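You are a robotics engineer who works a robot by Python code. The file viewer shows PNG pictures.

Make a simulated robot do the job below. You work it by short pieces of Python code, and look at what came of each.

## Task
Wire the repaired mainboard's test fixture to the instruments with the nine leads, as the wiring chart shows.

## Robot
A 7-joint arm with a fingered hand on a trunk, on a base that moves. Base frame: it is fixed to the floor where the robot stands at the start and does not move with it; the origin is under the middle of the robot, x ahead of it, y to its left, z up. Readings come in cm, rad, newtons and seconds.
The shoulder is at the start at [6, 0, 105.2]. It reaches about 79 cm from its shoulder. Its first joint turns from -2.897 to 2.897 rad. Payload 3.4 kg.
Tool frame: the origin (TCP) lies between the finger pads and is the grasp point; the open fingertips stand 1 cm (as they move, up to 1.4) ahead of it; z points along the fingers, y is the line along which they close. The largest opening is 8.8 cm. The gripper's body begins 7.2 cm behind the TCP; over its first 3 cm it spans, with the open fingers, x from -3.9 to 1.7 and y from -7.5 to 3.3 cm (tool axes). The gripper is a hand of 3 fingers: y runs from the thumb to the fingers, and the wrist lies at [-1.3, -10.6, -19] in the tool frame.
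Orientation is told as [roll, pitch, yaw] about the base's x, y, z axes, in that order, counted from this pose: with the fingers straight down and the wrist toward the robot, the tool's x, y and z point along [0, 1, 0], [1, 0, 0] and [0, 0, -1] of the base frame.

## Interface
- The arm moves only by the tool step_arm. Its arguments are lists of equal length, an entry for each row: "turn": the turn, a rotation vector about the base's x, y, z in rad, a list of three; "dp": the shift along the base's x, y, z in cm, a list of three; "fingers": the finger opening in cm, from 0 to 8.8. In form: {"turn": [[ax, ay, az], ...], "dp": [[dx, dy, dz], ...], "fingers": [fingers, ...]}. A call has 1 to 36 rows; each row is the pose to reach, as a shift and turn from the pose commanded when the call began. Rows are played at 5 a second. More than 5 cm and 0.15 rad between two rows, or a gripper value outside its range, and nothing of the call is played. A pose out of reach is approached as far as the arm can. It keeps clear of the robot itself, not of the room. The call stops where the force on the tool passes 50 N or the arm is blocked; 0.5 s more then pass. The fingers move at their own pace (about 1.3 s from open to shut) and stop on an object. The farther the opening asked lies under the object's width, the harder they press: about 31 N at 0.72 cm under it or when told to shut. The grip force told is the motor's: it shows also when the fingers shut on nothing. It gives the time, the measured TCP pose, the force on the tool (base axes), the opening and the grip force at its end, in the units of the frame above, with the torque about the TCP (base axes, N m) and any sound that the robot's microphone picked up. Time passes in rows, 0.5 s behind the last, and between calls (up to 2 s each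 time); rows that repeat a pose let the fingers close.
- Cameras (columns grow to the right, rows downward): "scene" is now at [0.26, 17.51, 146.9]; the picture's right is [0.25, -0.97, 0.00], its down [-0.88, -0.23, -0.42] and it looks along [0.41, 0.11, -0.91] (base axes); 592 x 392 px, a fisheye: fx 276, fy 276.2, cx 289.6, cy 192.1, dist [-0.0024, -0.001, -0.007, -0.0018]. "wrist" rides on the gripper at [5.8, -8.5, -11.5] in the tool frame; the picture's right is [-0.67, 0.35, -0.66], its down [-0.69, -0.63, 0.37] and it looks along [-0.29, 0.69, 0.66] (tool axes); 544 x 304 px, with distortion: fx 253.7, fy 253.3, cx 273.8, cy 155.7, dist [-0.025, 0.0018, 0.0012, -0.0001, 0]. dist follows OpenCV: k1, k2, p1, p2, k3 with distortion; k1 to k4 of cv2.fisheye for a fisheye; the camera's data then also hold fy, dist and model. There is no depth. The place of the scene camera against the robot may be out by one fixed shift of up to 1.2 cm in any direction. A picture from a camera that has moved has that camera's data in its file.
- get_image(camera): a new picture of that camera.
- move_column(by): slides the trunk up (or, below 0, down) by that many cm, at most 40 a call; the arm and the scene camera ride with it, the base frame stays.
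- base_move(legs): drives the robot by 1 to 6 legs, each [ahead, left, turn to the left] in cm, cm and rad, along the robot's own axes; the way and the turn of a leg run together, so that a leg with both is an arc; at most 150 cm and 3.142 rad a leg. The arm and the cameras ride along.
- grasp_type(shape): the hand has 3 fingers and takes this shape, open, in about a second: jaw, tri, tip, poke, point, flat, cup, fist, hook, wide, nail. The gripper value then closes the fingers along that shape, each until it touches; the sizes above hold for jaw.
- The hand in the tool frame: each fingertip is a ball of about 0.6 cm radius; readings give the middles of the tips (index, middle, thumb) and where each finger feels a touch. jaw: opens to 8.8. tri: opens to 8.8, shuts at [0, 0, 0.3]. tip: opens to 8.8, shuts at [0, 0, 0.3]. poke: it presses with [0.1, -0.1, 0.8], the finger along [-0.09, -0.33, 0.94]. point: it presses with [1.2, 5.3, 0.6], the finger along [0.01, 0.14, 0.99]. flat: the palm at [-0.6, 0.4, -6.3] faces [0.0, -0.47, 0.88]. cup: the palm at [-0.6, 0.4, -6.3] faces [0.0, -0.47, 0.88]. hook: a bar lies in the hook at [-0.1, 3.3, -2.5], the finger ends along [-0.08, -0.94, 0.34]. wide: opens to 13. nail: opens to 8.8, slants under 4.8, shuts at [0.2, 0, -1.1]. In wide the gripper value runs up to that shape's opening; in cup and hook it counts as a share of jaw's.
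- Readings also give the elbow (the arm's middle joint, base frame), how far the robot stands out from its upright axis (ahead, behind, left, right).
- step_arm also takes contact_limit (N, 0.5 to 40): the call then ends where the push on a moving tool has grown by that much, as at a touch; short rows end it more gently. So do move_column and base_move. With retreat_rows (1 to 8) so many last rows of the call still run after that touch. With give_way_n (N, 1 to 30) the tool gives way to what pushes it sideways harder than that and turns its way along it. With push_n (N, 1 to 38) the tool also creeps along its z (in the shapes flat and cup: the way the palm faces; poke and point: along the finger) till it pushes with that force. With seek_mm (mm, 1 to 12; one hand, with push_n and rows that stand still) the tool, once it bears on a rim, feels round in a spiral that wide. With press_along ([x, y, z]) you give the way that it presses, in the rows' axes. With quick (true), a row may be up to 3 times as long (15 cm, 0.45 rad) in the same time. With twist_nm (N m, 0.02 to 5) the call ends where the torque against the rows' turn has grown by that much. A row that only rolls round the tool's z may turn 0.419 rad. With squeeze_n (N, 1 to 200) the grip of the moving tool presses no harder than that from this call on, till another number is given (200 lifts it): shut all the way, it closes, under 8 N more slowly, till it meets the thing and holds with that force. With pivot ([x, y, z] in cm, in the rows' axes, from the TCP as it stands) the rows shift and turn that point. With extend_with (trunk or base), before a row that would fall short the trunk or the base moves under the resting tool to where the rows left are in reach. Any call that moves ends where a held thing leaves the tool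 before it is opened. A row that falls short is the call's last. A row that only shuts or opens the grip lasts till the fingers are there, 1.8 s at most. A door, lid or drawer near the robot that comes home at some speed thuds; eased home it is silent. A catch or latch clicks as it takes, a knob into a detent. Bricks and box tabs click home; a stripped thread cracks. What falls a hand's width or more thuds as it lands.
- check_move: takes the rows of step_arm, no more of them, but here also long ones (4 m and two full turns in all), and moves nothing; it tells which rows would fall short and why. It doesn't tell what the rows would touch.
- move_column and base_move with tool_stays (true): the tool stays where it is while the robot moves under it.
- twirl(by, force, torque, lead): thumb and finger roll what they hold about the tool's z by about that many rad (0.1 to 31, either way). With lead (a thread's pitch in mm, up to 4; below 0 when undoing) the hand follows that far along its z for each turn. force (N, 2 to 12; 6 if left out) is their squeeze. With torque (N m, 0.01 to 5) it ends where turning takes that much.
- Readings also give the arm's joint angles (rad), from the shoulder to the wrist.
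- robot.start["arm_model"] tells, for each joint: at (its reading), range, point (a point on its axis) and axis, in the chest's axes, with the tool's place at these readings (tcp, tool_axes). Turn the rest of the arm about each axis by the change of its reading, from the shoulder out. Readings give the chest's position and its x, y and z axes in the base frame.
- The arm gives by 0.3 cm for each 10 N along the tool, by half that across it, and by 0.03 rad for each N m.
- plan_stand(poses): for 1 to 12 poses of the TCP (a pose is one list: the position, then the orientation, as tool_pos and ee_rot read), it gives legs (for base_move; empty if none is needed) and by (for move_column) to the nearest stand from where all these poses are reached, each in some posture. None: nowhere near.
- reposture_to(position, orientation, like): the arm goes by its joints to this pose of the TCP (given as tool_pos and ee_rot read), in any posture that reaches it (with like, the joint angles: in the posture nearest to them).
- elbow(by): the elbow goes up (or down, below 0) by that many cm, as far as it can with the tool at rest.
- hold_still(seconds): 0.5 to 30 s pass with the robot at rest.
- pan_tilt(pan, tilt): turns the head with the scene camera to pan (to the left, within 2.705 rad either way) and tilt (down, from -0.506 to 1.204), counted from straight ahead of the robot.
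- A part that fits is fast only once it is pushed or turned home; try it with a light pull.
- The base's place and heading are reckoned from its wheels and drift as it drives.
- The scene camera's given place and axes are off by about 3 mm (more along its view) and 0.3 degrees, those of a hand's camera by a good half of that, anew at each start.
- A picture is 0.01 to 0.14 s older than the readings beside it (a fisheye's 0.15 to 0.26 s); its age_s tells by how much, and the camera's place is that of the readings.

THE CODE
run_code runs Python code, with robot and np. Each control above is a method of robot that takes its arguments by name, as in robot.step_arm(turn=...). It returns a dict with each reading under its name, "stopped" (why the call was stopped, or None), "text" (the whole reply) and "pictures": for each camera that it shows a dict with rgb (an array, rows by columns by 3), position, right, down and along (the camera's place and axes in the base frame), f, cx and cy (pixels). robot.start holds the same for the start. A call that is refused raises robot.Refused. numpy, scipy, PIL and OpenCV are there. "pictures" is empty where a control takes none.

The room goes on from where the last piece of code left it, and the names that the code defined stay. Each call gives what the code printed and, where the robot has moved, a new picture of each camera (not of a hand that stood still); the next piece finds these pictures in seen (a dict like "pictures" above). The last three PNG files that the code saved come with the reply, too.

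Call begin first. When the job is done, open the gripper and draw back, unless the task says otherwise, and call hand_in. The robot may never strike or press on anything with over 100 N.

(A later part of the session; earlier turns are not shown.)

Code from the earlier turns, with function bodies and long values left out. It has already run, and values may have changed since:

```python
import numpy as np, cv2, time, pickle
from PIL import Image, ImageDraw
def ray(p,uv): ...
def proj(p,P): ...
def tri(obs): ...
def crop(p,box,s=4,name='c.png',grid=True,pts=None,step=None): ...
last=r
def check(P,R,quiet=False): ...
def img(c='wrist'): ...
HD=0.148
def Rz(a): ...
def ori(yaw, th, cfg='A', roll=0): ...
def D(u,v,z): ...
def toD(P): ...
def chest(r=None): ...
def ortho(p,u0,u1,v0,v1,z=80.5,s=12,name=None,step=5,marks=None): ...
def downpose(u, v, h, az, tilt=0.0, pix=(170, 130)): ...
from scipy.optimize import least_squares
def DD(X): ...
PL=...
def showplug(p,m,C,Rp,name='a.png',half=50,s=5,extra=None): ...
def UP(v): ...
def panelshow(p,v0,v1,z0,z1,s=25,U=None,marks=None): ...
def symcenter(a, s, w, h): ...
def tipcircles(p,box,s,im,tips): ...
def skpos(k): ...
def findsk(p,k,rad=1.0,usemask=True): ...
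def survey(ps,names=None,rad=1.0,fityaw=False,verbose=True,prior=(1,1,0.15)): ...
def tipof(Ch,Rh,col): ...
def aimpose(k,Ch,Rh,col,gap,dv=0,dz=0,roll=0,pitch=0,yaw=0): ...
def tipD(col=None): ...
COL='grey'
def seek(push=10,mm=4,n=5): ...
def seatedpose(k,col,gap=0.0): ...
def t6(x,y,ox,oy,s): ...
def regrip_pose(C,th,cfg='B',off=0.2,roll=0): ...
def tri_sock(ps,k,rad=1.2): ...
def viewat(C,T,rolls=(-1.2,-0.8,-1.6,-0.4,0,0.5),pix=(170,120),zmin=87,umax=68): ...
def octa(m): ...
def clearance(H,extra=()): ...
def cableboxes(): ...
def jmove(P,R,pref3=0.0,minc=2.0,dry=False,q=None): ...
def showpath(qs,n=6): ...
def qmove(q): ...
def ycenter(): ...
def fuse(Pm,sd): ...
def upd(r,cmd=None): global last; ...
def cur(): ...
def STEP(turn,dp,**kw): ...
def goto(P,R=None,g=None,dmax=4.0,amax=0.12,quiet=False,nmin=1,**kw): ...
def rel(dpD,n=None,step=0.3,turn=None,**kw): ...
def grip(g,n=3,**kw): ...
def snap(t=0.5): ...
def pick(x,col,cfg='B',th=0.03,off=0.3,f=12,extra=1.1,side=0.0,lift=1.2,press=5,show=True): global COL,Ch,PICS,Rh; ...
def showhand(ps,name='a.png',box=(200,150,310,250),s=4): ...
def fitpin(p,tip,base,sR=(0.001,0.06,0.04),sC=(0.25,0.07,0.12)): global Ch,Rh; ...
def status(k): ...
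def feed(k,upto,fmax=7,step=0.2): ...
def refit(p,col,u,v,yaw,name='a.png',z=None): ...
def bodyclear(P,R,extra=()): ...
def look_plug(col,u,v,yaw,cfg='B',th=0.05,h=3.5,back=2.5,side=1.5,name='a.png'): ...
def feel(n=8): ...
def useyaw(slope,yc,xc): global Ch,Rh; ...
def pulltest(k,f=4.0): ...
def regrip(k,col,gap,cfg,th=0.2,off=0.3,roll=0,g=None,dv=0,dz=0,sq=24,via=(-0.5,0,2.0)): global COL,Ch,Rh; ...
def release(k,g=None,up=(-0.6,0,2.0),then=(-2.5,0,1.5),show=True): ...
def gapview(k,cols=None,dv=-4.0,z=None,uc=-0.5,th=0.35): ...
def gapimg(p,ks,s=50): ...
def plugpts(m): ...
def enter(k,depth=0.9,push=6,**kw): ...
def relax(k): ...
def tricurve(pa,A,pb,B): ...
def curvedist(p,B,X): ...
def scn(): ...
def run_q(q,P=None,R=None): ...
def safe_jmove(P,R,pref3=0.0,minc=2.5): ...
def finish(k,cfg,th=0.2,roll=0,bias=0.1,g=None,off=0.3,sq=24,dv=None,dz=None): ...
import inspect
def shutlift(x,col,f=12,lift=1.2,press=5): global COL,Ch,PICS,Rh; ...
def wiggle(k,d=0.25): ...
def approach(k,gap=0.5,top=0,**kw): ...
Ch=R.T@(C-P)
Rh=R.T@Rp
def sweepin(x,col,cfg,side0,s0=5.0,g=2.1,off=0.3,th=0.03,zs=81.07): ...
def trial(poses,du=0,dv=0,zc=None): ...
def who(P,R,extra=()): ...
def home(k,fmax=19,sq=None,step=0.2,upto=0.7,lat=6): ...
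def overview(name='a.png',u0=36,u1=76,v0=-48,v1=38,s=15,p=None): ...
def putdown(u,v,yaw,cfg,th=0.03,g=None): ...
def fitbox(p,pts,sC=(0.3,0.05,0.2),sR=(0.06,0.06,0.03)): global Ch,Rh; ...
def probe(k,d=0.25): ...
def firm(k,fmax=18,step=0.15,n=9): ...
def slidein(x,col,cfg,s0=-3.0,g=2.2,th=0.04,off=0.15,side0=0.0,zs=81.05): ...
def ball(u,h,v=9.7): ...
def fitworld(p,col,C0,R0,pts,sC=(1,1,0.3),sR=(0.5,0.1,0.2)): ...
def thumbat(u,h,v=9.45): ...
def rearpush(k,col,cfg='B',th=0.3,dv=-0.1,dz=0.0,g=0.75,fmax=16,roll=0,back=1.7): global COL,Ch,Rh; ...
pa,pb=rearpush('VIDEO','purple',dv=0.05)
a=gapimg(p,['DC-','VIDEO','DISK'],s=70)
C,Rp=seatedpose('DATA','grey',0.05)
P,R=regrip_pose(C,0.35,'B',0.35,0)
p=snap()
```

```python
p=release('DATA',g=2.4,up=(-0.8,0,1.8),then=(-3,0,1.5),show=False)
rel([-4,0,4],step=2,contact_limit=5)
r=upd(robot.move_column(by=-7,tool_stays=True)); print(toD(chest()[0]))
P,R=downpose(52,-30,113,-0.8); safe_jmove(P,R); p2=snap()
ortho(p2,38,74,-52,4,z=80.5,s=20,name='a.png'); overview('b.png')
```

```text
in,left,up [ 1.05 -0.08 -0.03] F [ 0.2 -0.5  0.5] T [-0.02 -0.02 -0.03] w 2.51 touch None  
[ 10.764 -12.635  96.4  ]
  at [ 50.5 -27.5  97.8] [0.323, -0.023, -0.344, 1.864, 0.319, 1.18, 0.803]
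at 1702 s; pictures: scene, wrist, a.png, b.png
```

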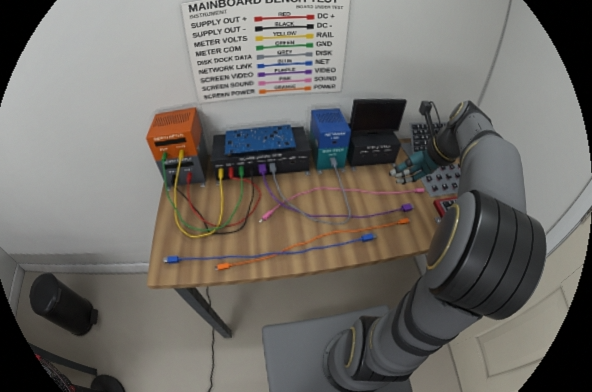

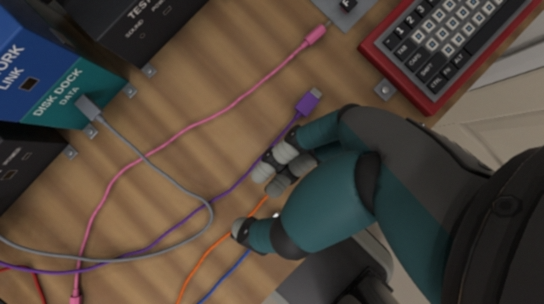

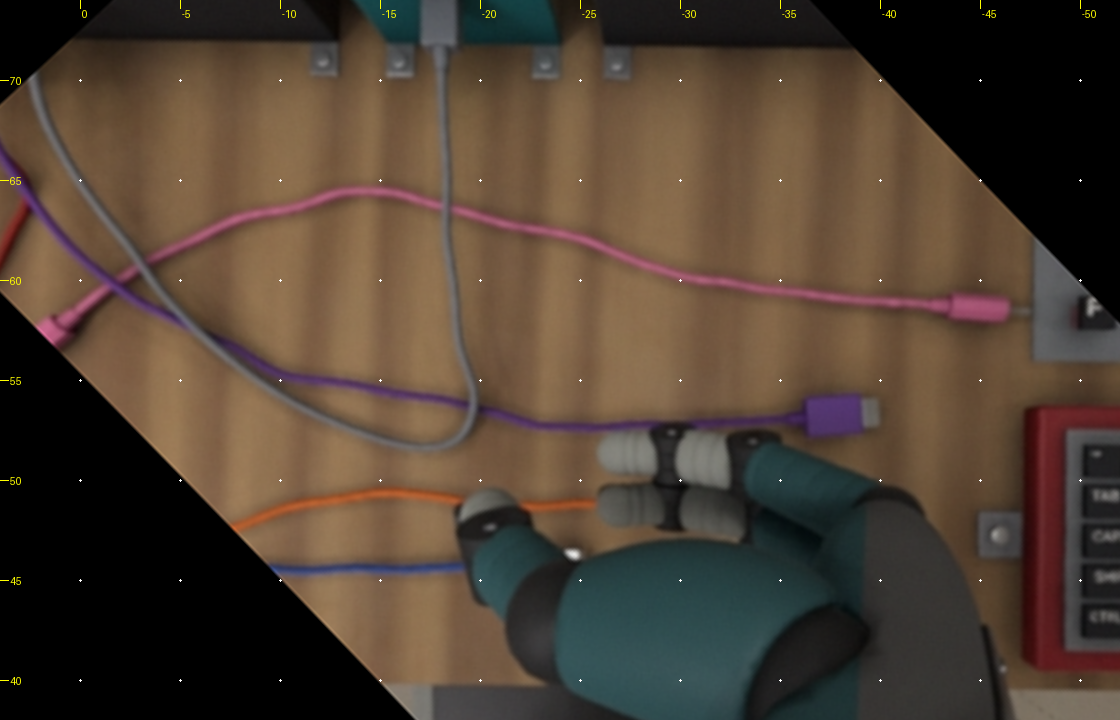

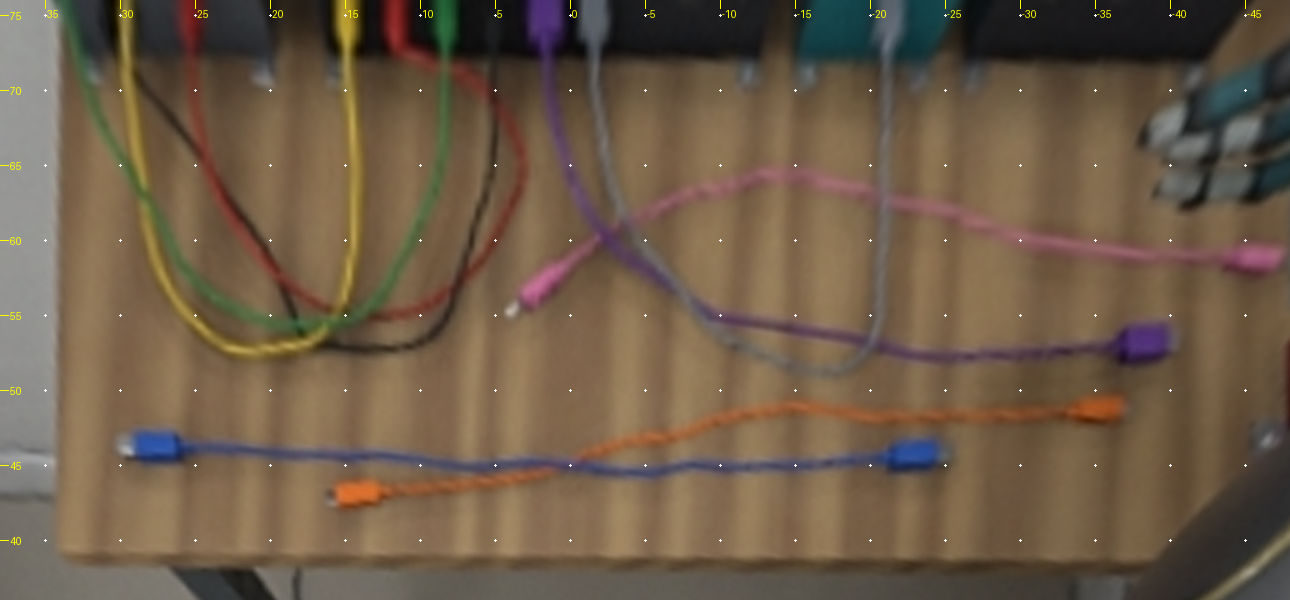

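```python
R=ori(-1.6,0.03,'A')
print(who(D(58.6,-44.7,81),R),trial([(D(58.6,-44.7,81),R),(D(56,-57,98),R),(D(54,-58,112),R),(D(50,-58,112),ori(-1.9,0.03,'A'))]))
P=D(57,-43,90); safe_jmove(P,R); grip(2.2,2)
x,p=look_plug('pink',58.6,-44.9,-1.6,'A',back=-1.5)
```

```text
[(1.8, 7, [-3.9, -7.5, -7.2], [51.0, -48.2, 88.3], 0.5), (1.8, 7, [-3.9, 3.3, -7.2], [61.8, -48.5, 88.3], 0.5), (3.7, 7, [1.7, 3.3, -7.2], [62.0, -42.9, 88.1], 0.5)] [(0.98, 0.52), (0.5, 1.3), None, None]
  at [ 57.  -42.9  89.9] [0.867, 0.393, 0.08, 1.618, 0.611, 0.723, -1.169]
clear 5.4
fit [ 58.51  -44.585  -1.703] 0.01 [0.895, 0.48, 0.115, 1.676, 0.674, 0.576, -1.286]
at 1709 s; pictures: scene, wrist, a.png
```

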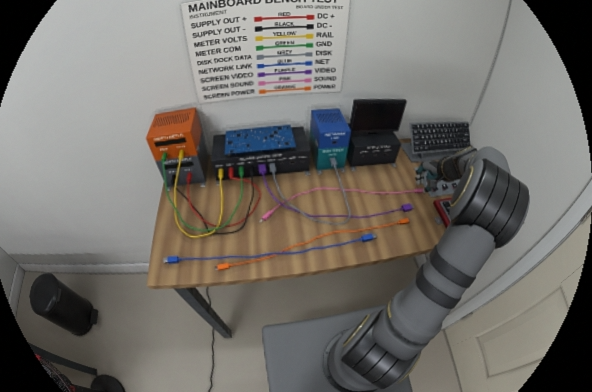

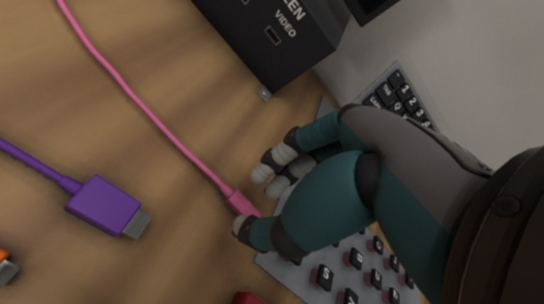

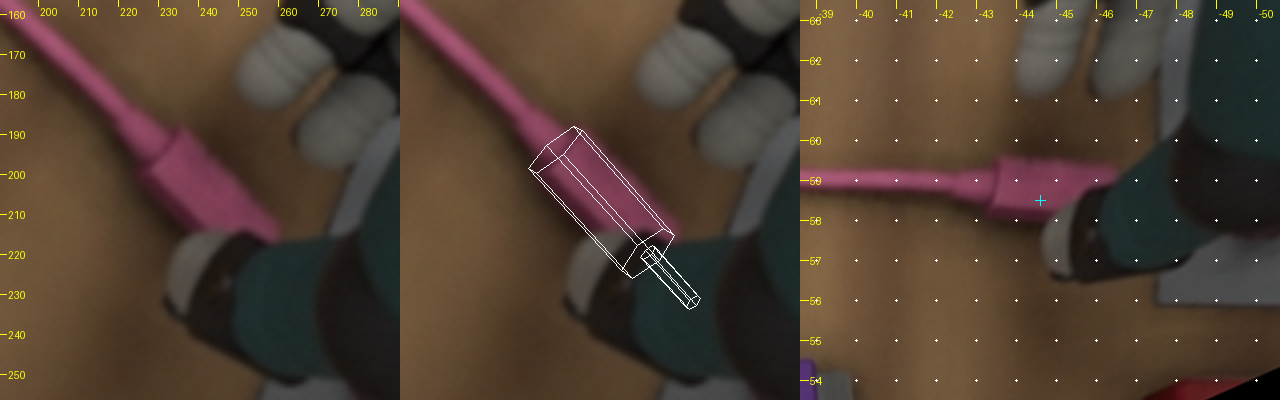

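```python
pc=pick([58.6,-44.7,-1.65],'pink','A',th=0.03,extra=0.9,off=0.2)
```

```text
t 1710.2 pos [78.64, -31.34, 82.37] rot [-0.033, -0.003, 0.073] F [0.7, -0.1, 0.5] T [-0.01, -0.03, -0.01] w 2.32 gf 0.1 stop None
    joint angles: [0.88, 0.574, 0.115, 1.611, 0.682, 0.538, -1.258]
    joints allow a turn about the tool's z of: [2.618, -1.222]
down: z 80.99 [[1.01, 1.68, 1.05], None, None] True
pressed z 81.0 [0.11, -0.33, 3.7] [None, None, [0.28, -1.91, 0.91]]
shut w 0.87 11.8 [-1.91, 0.26, 6.41] [[0.77, 0.59, 0.38], [-0.7, 0.59, 0.29], [0.14, -0.91, 0.53]] [[0.76, 0.8, 0.21], [-0.69, 0.92, 0.33], [0.07, -1.07, 0.35]]
by desk fit [-0.306 -0.044  0.41 ]
lifted w 0.81 12.1 [[0.8, 0.65, 0.23], [-0.68, 0.63, 0.37], [-0.01, -0.72, 0.28]] [[0.76, 0.8, 0.21], [-0.71, 1.0, 0.23], [0.07, -1.07, 0.35]] None
at 1719 s; pictures: scene, wrist, a.png
```

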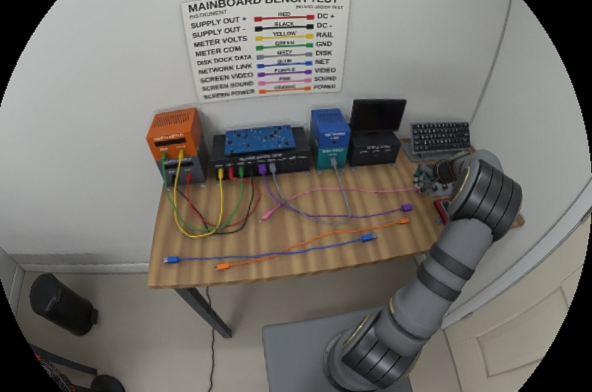

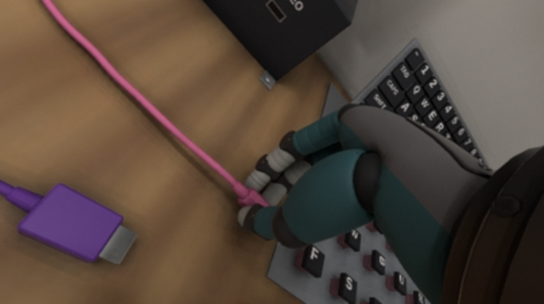

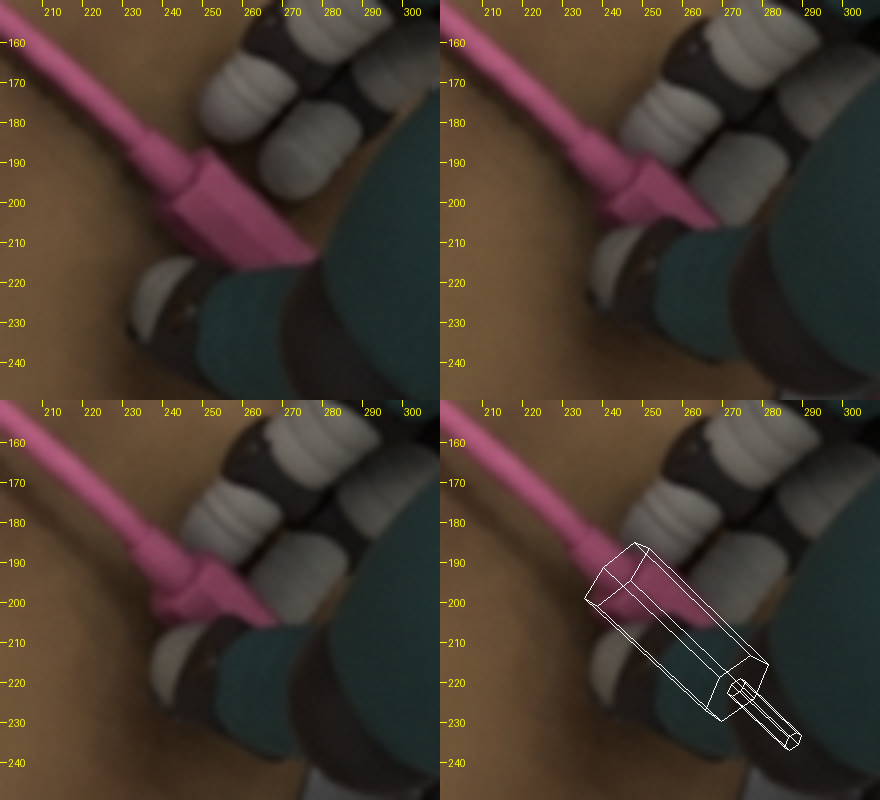

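```python
R=ori(-1.65,0.03,'A'); ims=[]
def sc(box=(230,140,440,260),s=3): return np.array(crop(img('scene'),box,s,None,grid=False))
for tgt in ((58.6,-45,90),(57,-51,93),(55,-57,96)):
    c=check(D(*tgt),R,True)['text'][:80]
    if 'every row' not in c: print(c); break
    goto(D(*tgt),R,dmax=1.0,contact_limit=3); ims.append(sc())
Image.fromarray(np.vstack(ims)).save('a.png'); print(last['touch'])
```

```text
at [ 58.53 -45.06  89.97] q [0.829, 0.468, 0.04, 1.506, 0.576, 0.719, -1.08] F [-0.4 -0.4 -0.2] w 0.85
at [ 57.04 -51.01  93.03] q [0.913, 0.59, 0.007, 1.22, 0.56, 0.92, -1.089] F [ 0.7 -0.4 -0.2] w 0.85
at [ 54.96 -57.    95.99] q [1.004, 0.792, -0.016, 0.796, 0.552, 1.171, -1.059] F [-0.1 -0.2 -1.2] w 0.86
[[0.64, 0.56, 0.27], [-0.69, 0.62, 0.34], [0.03, -0.68, 0.25]]
at 1730 s; pictures: scene, wrist, a.png
```

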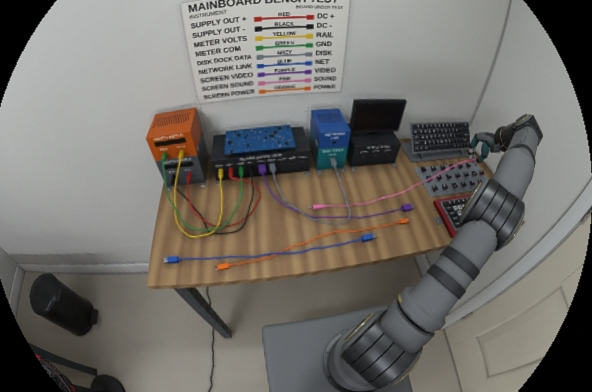

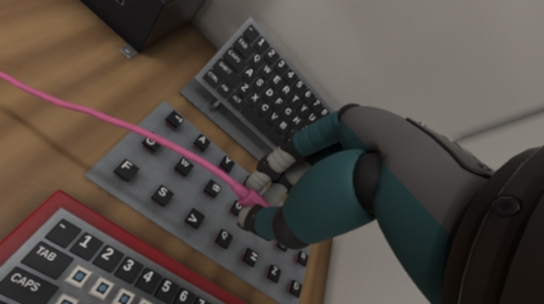

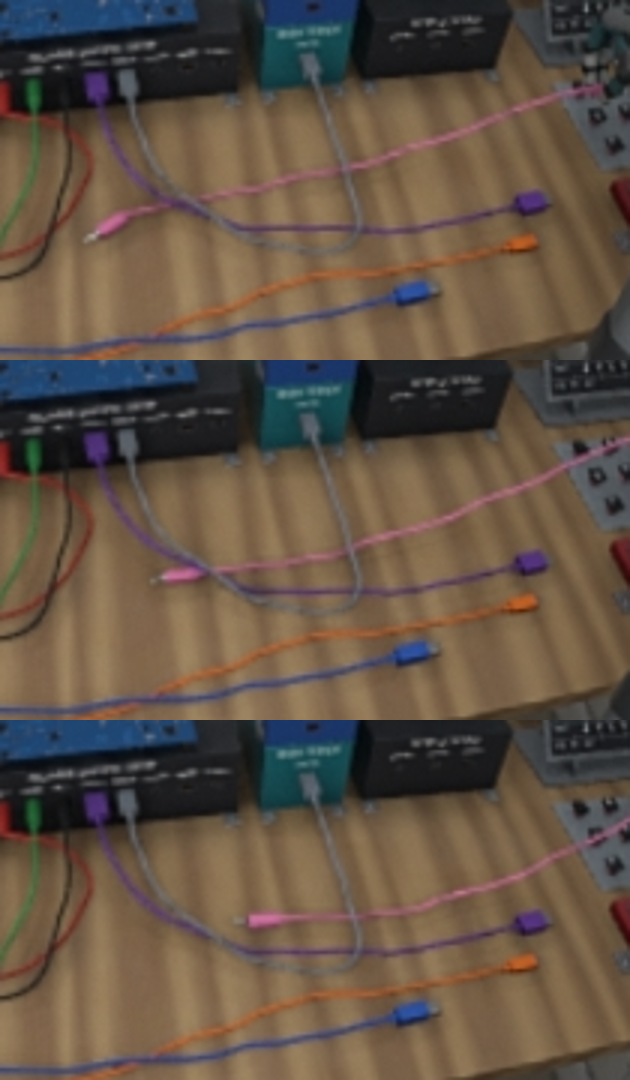

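```python
ims=[]
for by in (12,9):
    r=upd(robot.move_column(by=by,contact_limit=3)); print(toD(chest()[0]),toD(cur()[0]),r['stopped'],r['contact_force']); ims.append(np.array(overview(None,42,74,-52,4,s=14)))
    if r['stopped']: break
Image.fromarray(np.vstack(ims)).save('a.png')
```

```text
[ 10.703 -12.778 107.96 ] [ 55.118 -57.132 107.82 ] None [-0.3, -0.4, -0.5]
[ 10.686 -12.755 111.47 ] [ 55.044 -57.02  111.34 ] None [0.7, -0.1, 0.1]
at 1741 s; pictures: scene, wrist, a.png
```

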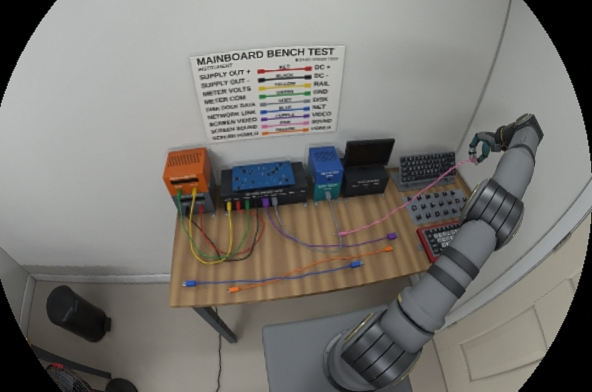

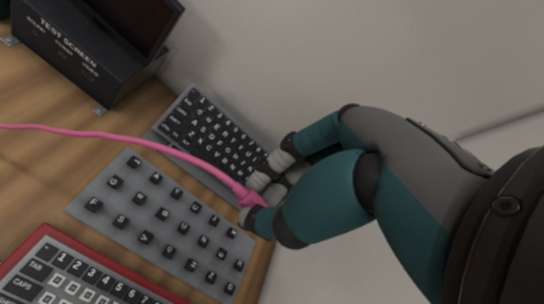

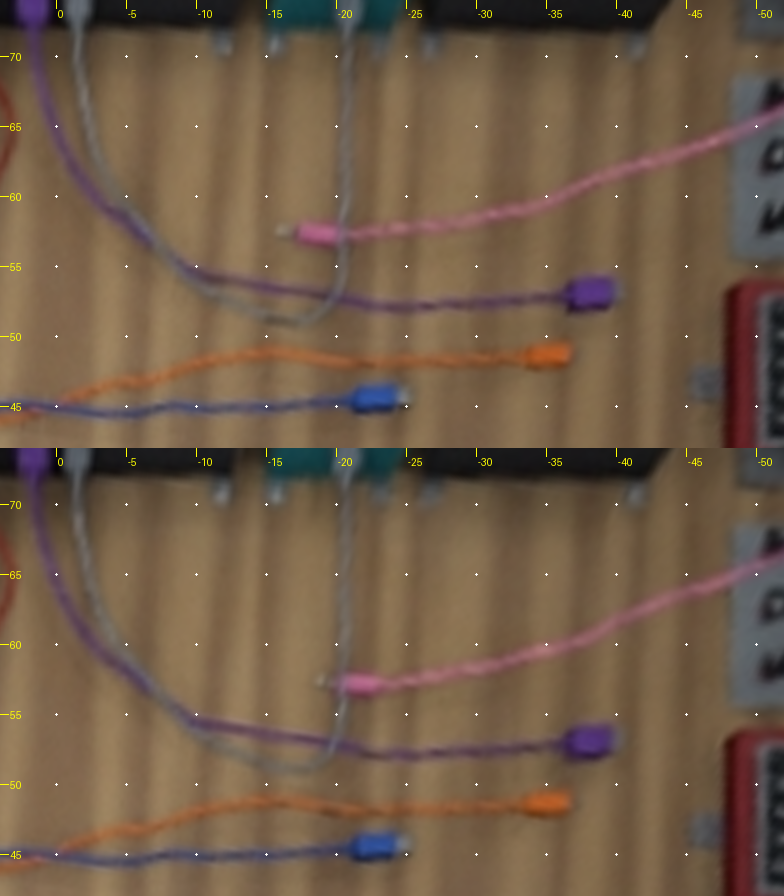

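```python
ims=[]
for tgt,yaw in (((52,-52,120),-1.65),((50,-44,129),-1.65),((48,-35,137),-1.65)):
    R=ori(yaw,0.03,'A'); c=check(D(*tgt),R,True)['text'][:160]
    if 'every row' not in c: print(c); break
    goto(D(*tgt),R,dmax=1.2); ims.append(sc((270,60,500,290),2))
Image.fromarray(np.hstack(ims)).save('a.png'); print(last['touch'])
```

```text
at [ 52.02 -52.04 119.97] q [0.984, 0.522, -0.04, 0.942, 0.536, 1.285, -0.998] F [-0.6  0.6  0. ] w 0.89
at [ 50.   -43.84 129.13] q [0.904, 0.241, -0.04, 1.035, 0.468, 1.407, -0.838] F [-0.3  0.7 -0.8] w 0.89
at [ 47.9  -35.13 137.01] q [0.819, 0.079, -0.007, 0.955, 0.405, 1.59, -0.644] F [-0.4  0.5  0.2] w 0.89
[[0.71, 0.59, 0.33], [-0.64, 0.57, 0.28], [0.0, -0.72, 0.3]]
at 1750 s; pictures: scene, wrist, a.png
```

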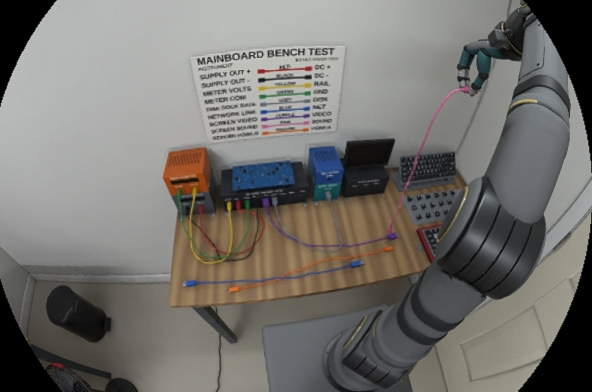

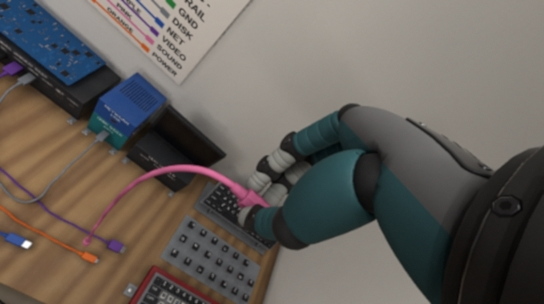

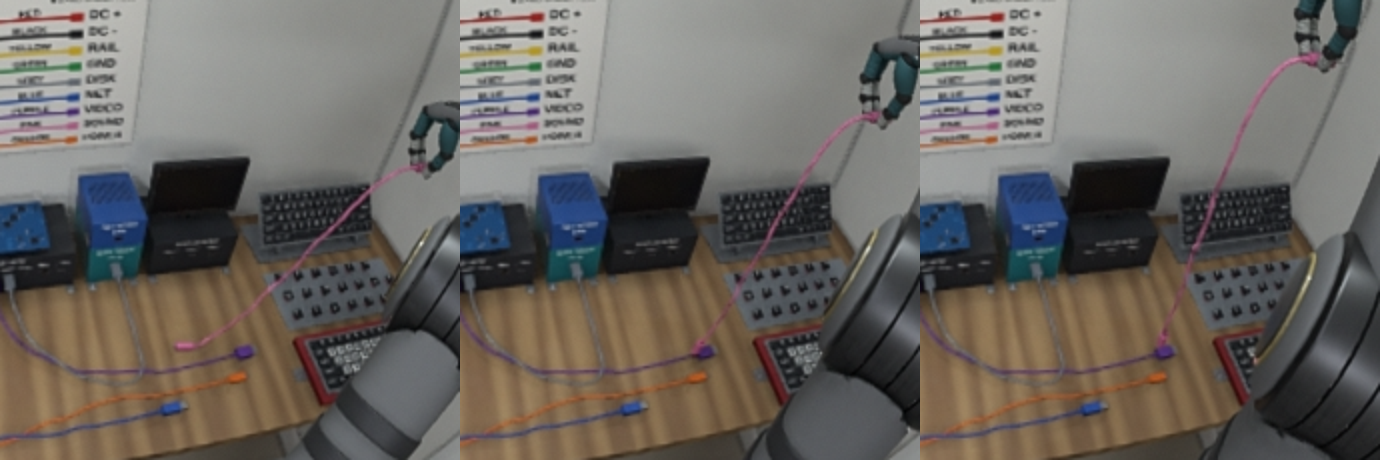

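```python
R=ori(-1.65,0.03,'A'); tgt=(49.5,3,136); print(check(D(*tgt),R,True)['text'][:100])
goto(D(49,-16,137),R,dmax=1.2); goto(D(*tgt),R,dmax=1.0); upd(robot.hold_still(seconds=3)); pw=snap(); ps=img('scene')
crop(pw,(0,100,272,304),4,'a.png')
```

```text
every row is in reach
fingertips at the last pose, as now bent (base frame): [[63.7, 15.2, 135.6], [
at [ 49.21 -15.98 137.01] q [0.656, -0.274, 0.34, 1.306, 0.204, 1.456, -0.19] F [-0.9  0.2 -0.5] w 0.89
at [ 49.48   3.05 136.03] q [0.641, -0.209, 0.988, 1.192, -0.12, 1.489, 0.429] F [-0.5 -0.4  0.3] w 0.79
at 1766 s; pictures: scene, wrist, a.png
```

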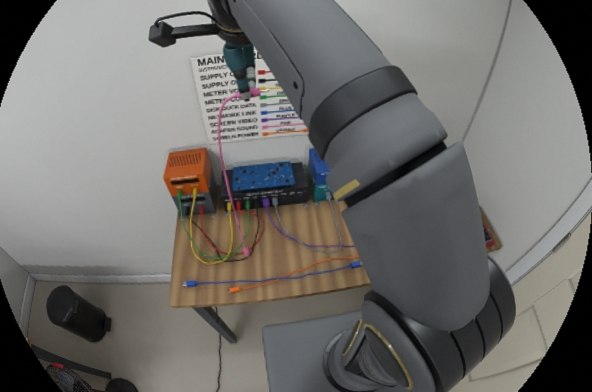

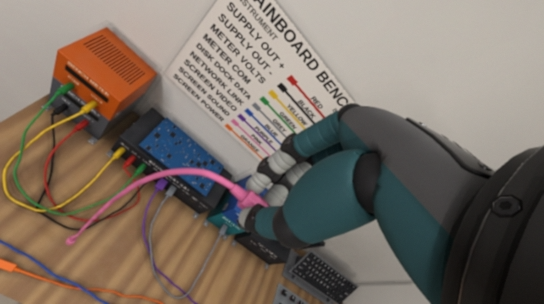

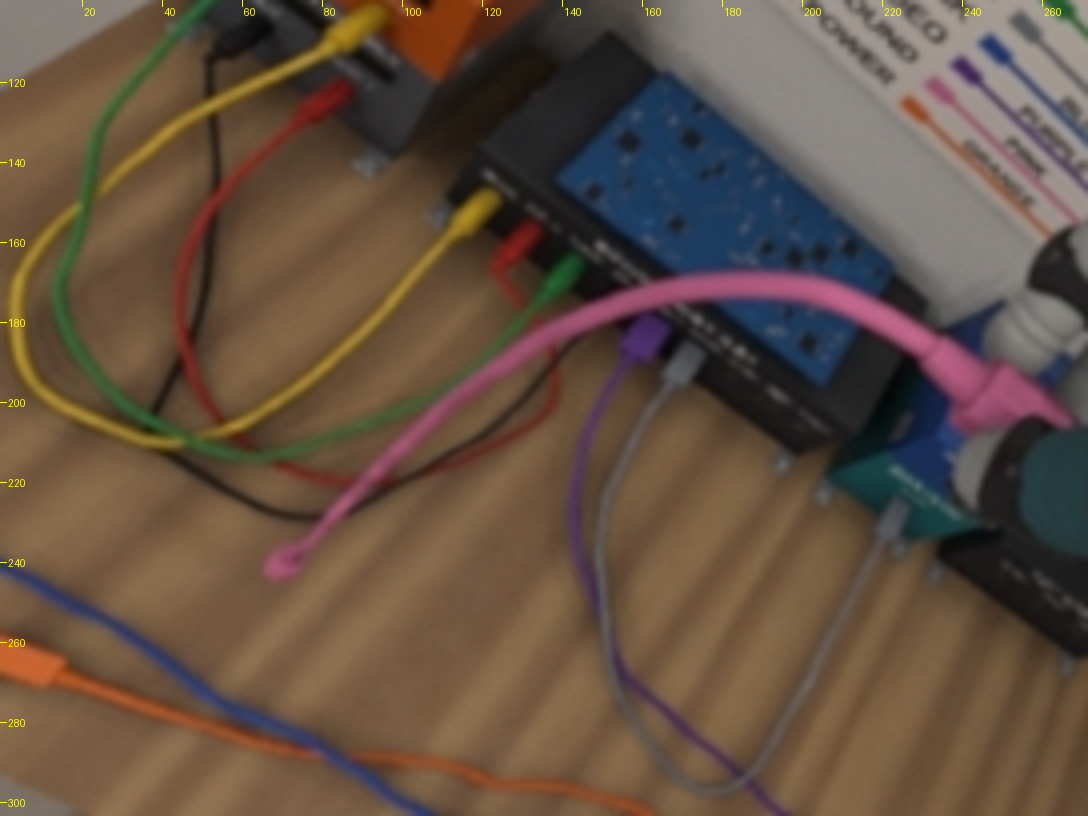

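```python
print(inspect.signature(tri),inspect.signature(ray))
def tri2(pa,ua,pb,ub):
    A=[];b=[]
    for p,u in ((pa,ua),(pb,ub)):
        o=np.array(p['position']); 
        f=lambda X: proj(p,X)[0]-np.array(u)
        A.append(f)
    return least_squares(lambda X:np.r_[A[0](X),A[1](X)],D(50,8,88)).x
q=dict(ps); q['position']=np.array(ps['position'])+Rz(HD)@np.array([-0.9,0.8,0])
X=toD(tri2(pw,(70,240),q,(246,252))); print(X)
sh=np.array([49.3-X[0],9.5-X[1]]); P0=toD(cur()[0]); print(sh)
zt=P0[2]-(X[2]-2.8-80.03); print('touch at',zt)
R=ori(-1.65,0.03,'A'); u0,v0=P0[0]+sh[0],P0[1]+sh[1]; ims=[]
for tgt in ((u0,v0,zt+1.5),(u0,v0-3,zt-2),(u0+1,v0-11,zt-6)):
    goto(D(*tgt),R,dmax=0.8); ims.append(sc((180,150,380,310),2))
Image.fromarray(np.hstack(ims)).save('a.png')
```

```text
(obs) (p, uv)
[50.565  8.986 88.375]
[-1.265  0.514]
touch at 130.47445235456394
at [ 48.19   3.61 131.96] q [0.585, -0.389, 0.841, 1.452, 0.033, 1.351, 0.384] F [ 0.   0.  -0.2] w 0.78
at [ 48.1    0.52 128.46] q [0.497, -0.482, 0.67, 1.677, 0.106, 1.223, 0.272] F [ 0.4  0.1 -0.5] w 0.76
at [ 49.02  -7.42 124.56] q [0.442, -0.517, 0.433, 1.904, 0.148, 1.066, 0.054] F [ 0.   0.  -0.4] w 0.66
at 1773 s; pictures: scene, wrist, a.png
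```

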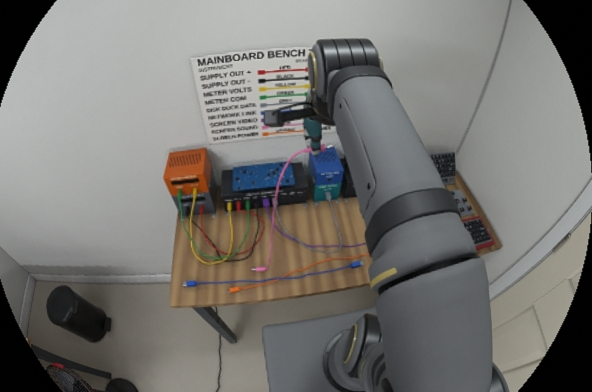

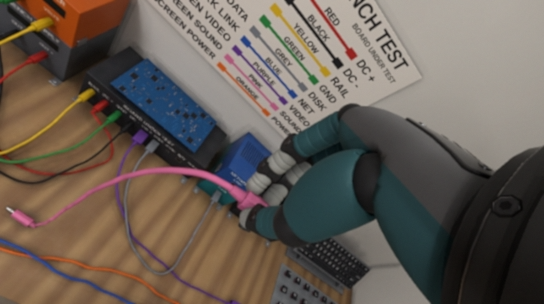

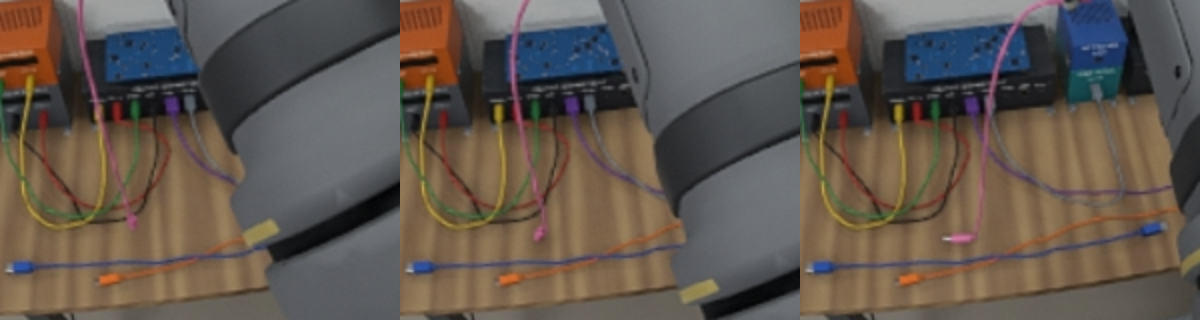

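```python
goto(D(52,-18,115),ori(-1.4,0.03,'A'),dmax=1.2)
r=upd(robot.move_column(by=-14,tool_stays=True)); print(toD(chest()[0]),r['stopped'])
ims=[]
for tgt,yaw in (((56,-27,103),-0.9),((62,-29.5,91),-0.1)):
    R=ori(yaw,0.03,'A'); c=check(D(*tgt),R,True)['text'][:160]; print(round(bodyclear(D(*tgt),R),1))
    if 'every row' not in c: print(c); break
    goto(D(*tgt),R,dmax=1.5,amax=0.08); ims.append(sc((180,130,420,300),2))
Image.fromarray(np.hstack(ims)).save('b.png')
sl=feel(); p=snap(); print(Ch,Rh[:,0]); showhand([p],'a.png',s=5)
for g in (0.5,-0.8,-1.4): 
    P,R=aimpose('sSOUND',Ch,Rh,COL,g); print(g,who(P,R)[:2],trial([(P,R)]))
```

```text
at [ 52.15 -18.16 114.9 ] q [0.297, -0.305, -0.005, 2.103, 0.368, 0.784, -0.675] F [-0.1 -0.4  0.2] w 0.72
[ 10.79 -12.67  97.56] None
16.6
t 1784.2 pos [73.18, -13.2, 104.11] rot [-0.033, -0.001, 0.778] F [-0.6, -0.4, -1.2] T [-0.01, 0.01, -0.01] w 0.01 gf 5.6 stop stopped in row 11: the held thing left the tool; the commanded pose is now the measured one
    joint angles: [0.4, 0.082, -0.185, 1.604, 0.642, 1.244, -1.368]
    joints allow a turn about the tool's z of: [2.967, -1.047]
    heard: thud
    stopped in row 11: the held thing left the tool; the commanded pose is now the measured one
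Traceback (most recent call last):
  File "code220", line 7, in <module>
    goto(D(*tgt),R,dmax=1.5,amax=0.08); ims.append(sc((180,130,420,300),2))
    ~~~~^^^^^^^^^^^^^^^^^^^^^^^^^^^^^^
  File "code56", line 33, in goto
    if r['stopped'] or np.linalg.norm(np.array(r['tool_pos'])-P)>0.7: brief(r); raise RuntimeError('goto: '+str(r['stopped']))
                                                                                ^^^^^^^^^^^^^^^^^^^^^^^^^^^^^^^^^^^^^^^^^^^^^^
RuntimeError: goto: stopped in row 11: the held thing left the tool; the commanded pose is now the measured one
at 1784 s; pictures: scene, wrist
```

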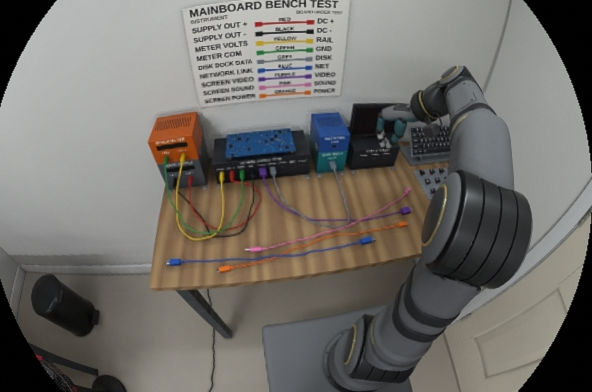

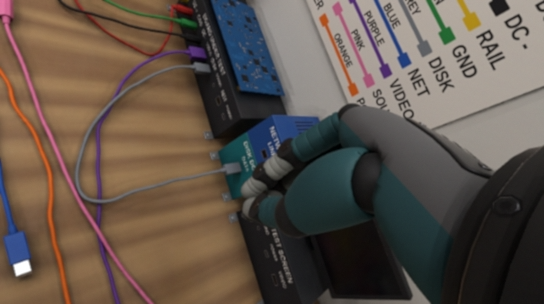

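```python
grip(2.2,3)
P,R=downpose(55,-35,110,-0.8); safe_jmove(P,R); p2=snap()
ortho(p2,42,74,-52,-12,z=80.5,s=26,name='a.png'); overview('b.png')
```

```text
at [ 53.5 -32.5  94.7] [0.693, 0.223, -0.035, 1.716, 0.36, 1.112, 0.7]
at 1790 s; pictures: scene, wrist, a.png, b.png
```

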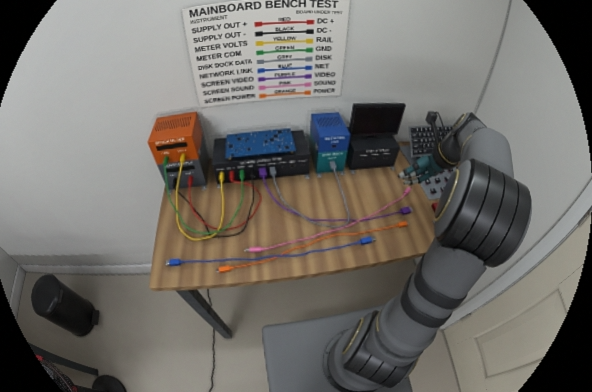

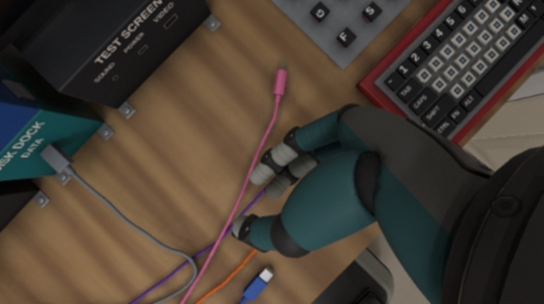

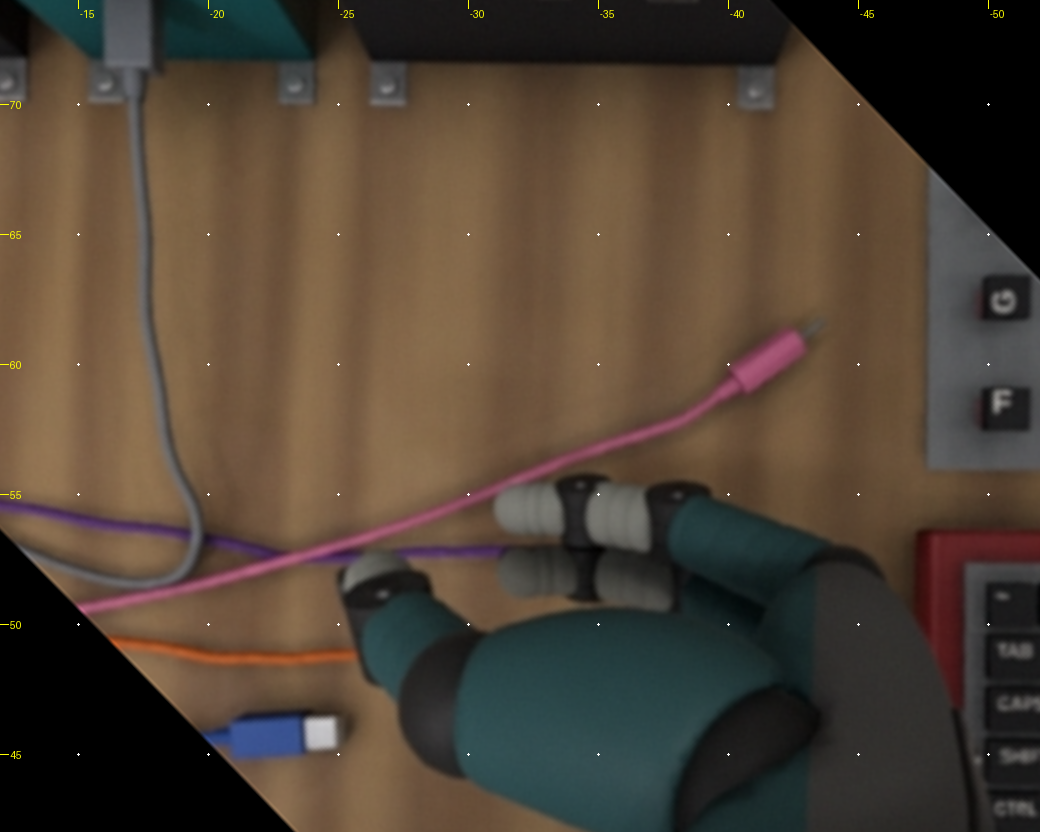

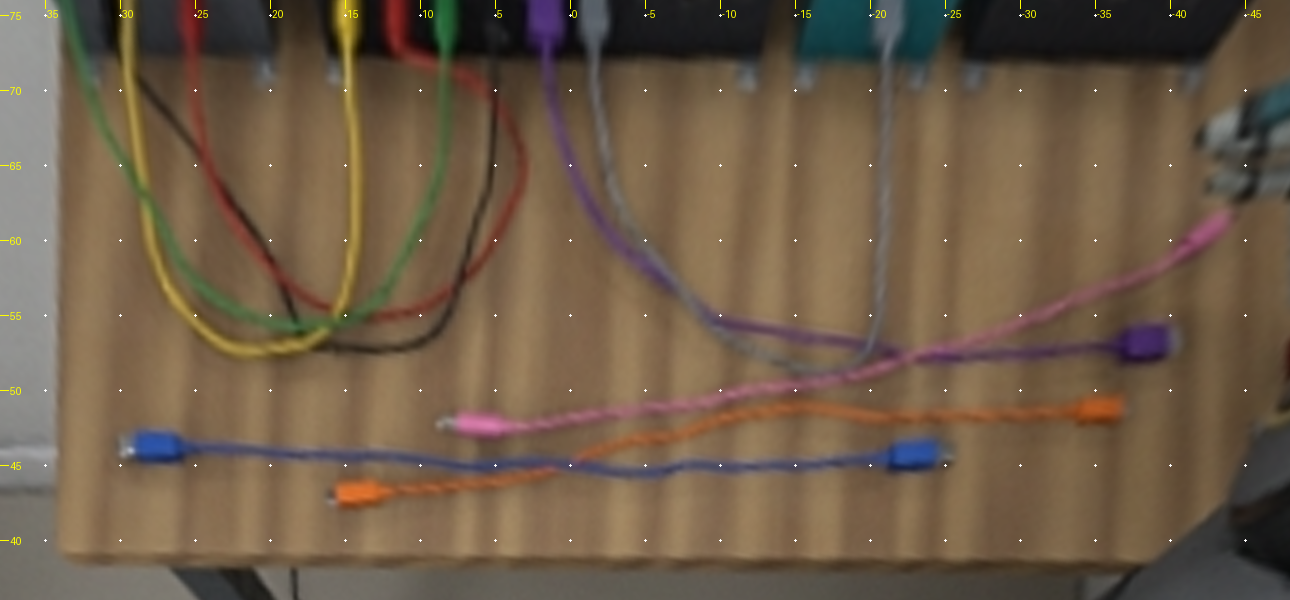

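```python
R=ori(-0.93,0.03,'A'); print(who(D(60.1,-41.5,81),R),trial([(D(60.1,-41.5,81),R)]))
P=D(59,-42,90); safe_jmove(P,R)
x,p=look_plug('pink',60.1,-41.6,-0.93,'A',back=-1.0,side=2.5)
```

```text
[(1.8, 7, [-3.9, -7.5, -7.2], [56.3, -48.9, 88.3], 0.5), (2.5, 7, [1.7, -7.5, -7.2], [52.9, -44.4, 88.1], 0.5), (4.1, 7, [-3.9, 3.3, -7.2], [64.9, -42.5, 88.3], 0.5)] [(1.01, 0.99)]
  at [ 59. -42.  90.] [0.922, 0.698, 0.178, 1.197, 0.562, 1.19, -1.641]
clear 5.3
fit [ 60.081 -41.284  -0.941] 0.02 [0.977, 0.716, 0.195, 1.356, 0.6, 1.054, -1.791]
at 1797 s; pictures: scene, wrist, a.png
```

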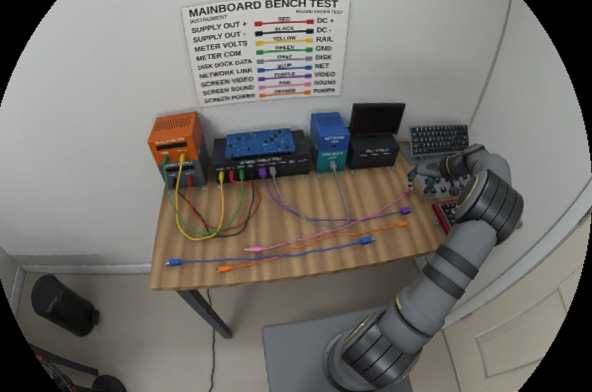

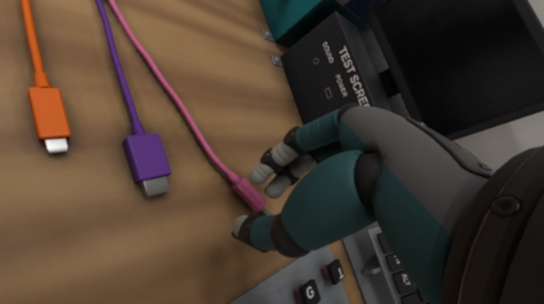

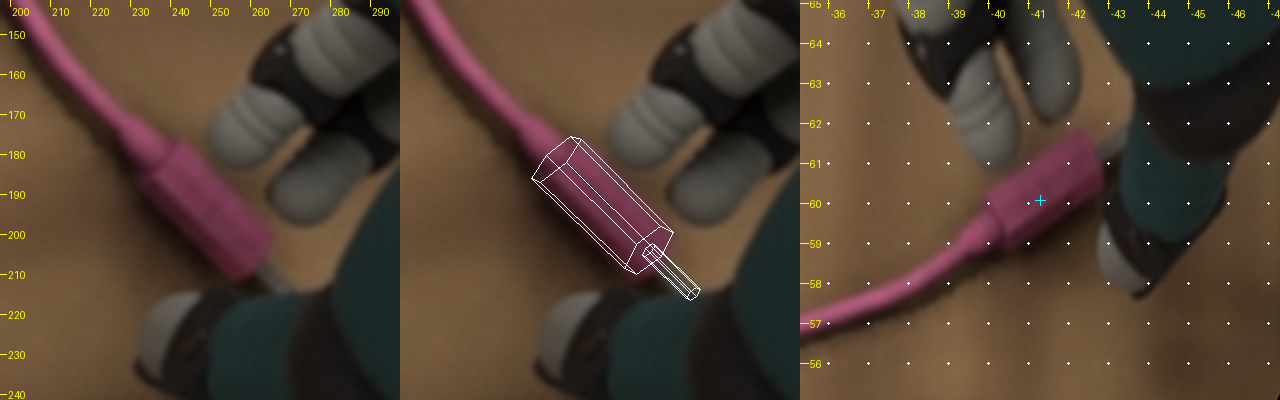

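```python
pc=pick([60.13,-41.38,-0.95],'pink','A',th=0.03,extra=0.9,off=0.0)
rel([0,0,4.5],step=1,contact_limit=4)
P,R=aimpose('sSOUND',Ch,Rh,COL,3.0,dz=2.0); c=check(P,R,True)['text'][:100]; print(c)
goto(P,R,dmax=1.2,amax=0.08,contact_limit=4)
sl=feel(6); p=snap(); print(Ch,Rh[:,0]); showhand([p],'b.png',s=5)
for g in (-0.8,-1.4): 
    P,R=aimpose('sSOUND',Ch,Rh,COL,g); print(g,who(P,R)[:2],trial([(P,R)]))
crop(p,(190,150,350,304),5,'c.png',pts=[proj(p,DD(skpos(k)))[0] for k in ('sSOUND','sPOWER')])
```

```text
t 1799.4 pos [79.82, -27.72, 82.36] rot [-0.029, 0.002, 0.77] F [0.4, -0.3, 0.1] T [0.0, 0.02, -0.02] w 2.08 gf 0.0 stop None
    joint angles: [0.909, 0.803, 0.195, 1.281, 0.59, 1.007, -1.723]
    joints allow a turn about the tool's z of: [3.316, -0.698]
down: z 80.87 [[1.11, 1.82, 0.99], None, None] True
pressed z 80.84 [-0.04, 0.25, 3.34] [[1.11, 1.69, 1.05], None, [0.27, -2.13, 1.09]]
shut w 0.88 12.0 [-1.02, -0.82, 4.89] [[0.8, 0.45, 0.35], [-0.68, 0.52, 0.23], [-0.04, -0.99, 0.33]] [[0.82, 0.9, 0.33], [-0.69, 0.87, 0.29], [0.08, -1.16, 0.23]]
by desk fit [ 0.077 -0.277  0.38 ]
lifted w 0.88 11.8 [[0.77, 0.53, 0.18], [-0.71, 0.47, 0.3], [0.01, -0.8, 0.36]] [[0.82, 0.9, 0.33], [-0.75, 0.79, 0.29], [0.08, -1.16, 0.23]] None
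every row is in reach
fingertips at the last pose, as now bent (base frame): [[83.0, -14.4, 86.5], [
at [ 66.07 -29.52  86.78] q [0.545, 1.276, 0.297, 0.286, 0.318, 1.833, -1.946] F [ 0.4 -0.4 -0.2] w 0.76
feel [[0.69, 0.47, 0.36], [-0.76, 0.41, 0.33], [-0.1, -0.78, 0.29]] dy/dx 0.042 yc -0.17 gap 1.21
[ 0.077 -0.154  0.38 ] [-1.   -0.    0.03]
-0.8 [(0.6, 5, [-1.3, -10.6, -19.0], [70.5, -39.9, 103.9], 5.0), (1.3, 3, [-3.9, 3.3, -7.2], [73.5, -26.1, 92.2], 0.5)] [None]
-1.4 [(0.1, 5, [-1.3, -10.6, -19.0], [71.1, -39.9, 103.9], 5.0), (1.2, 5, [-3.9, -7.5, -7.2], [74.1, -36.9, 92.2], 0.5)] [None]
at 1820 s; pictures: scene, wrist, a.png, b.png, c.png
```

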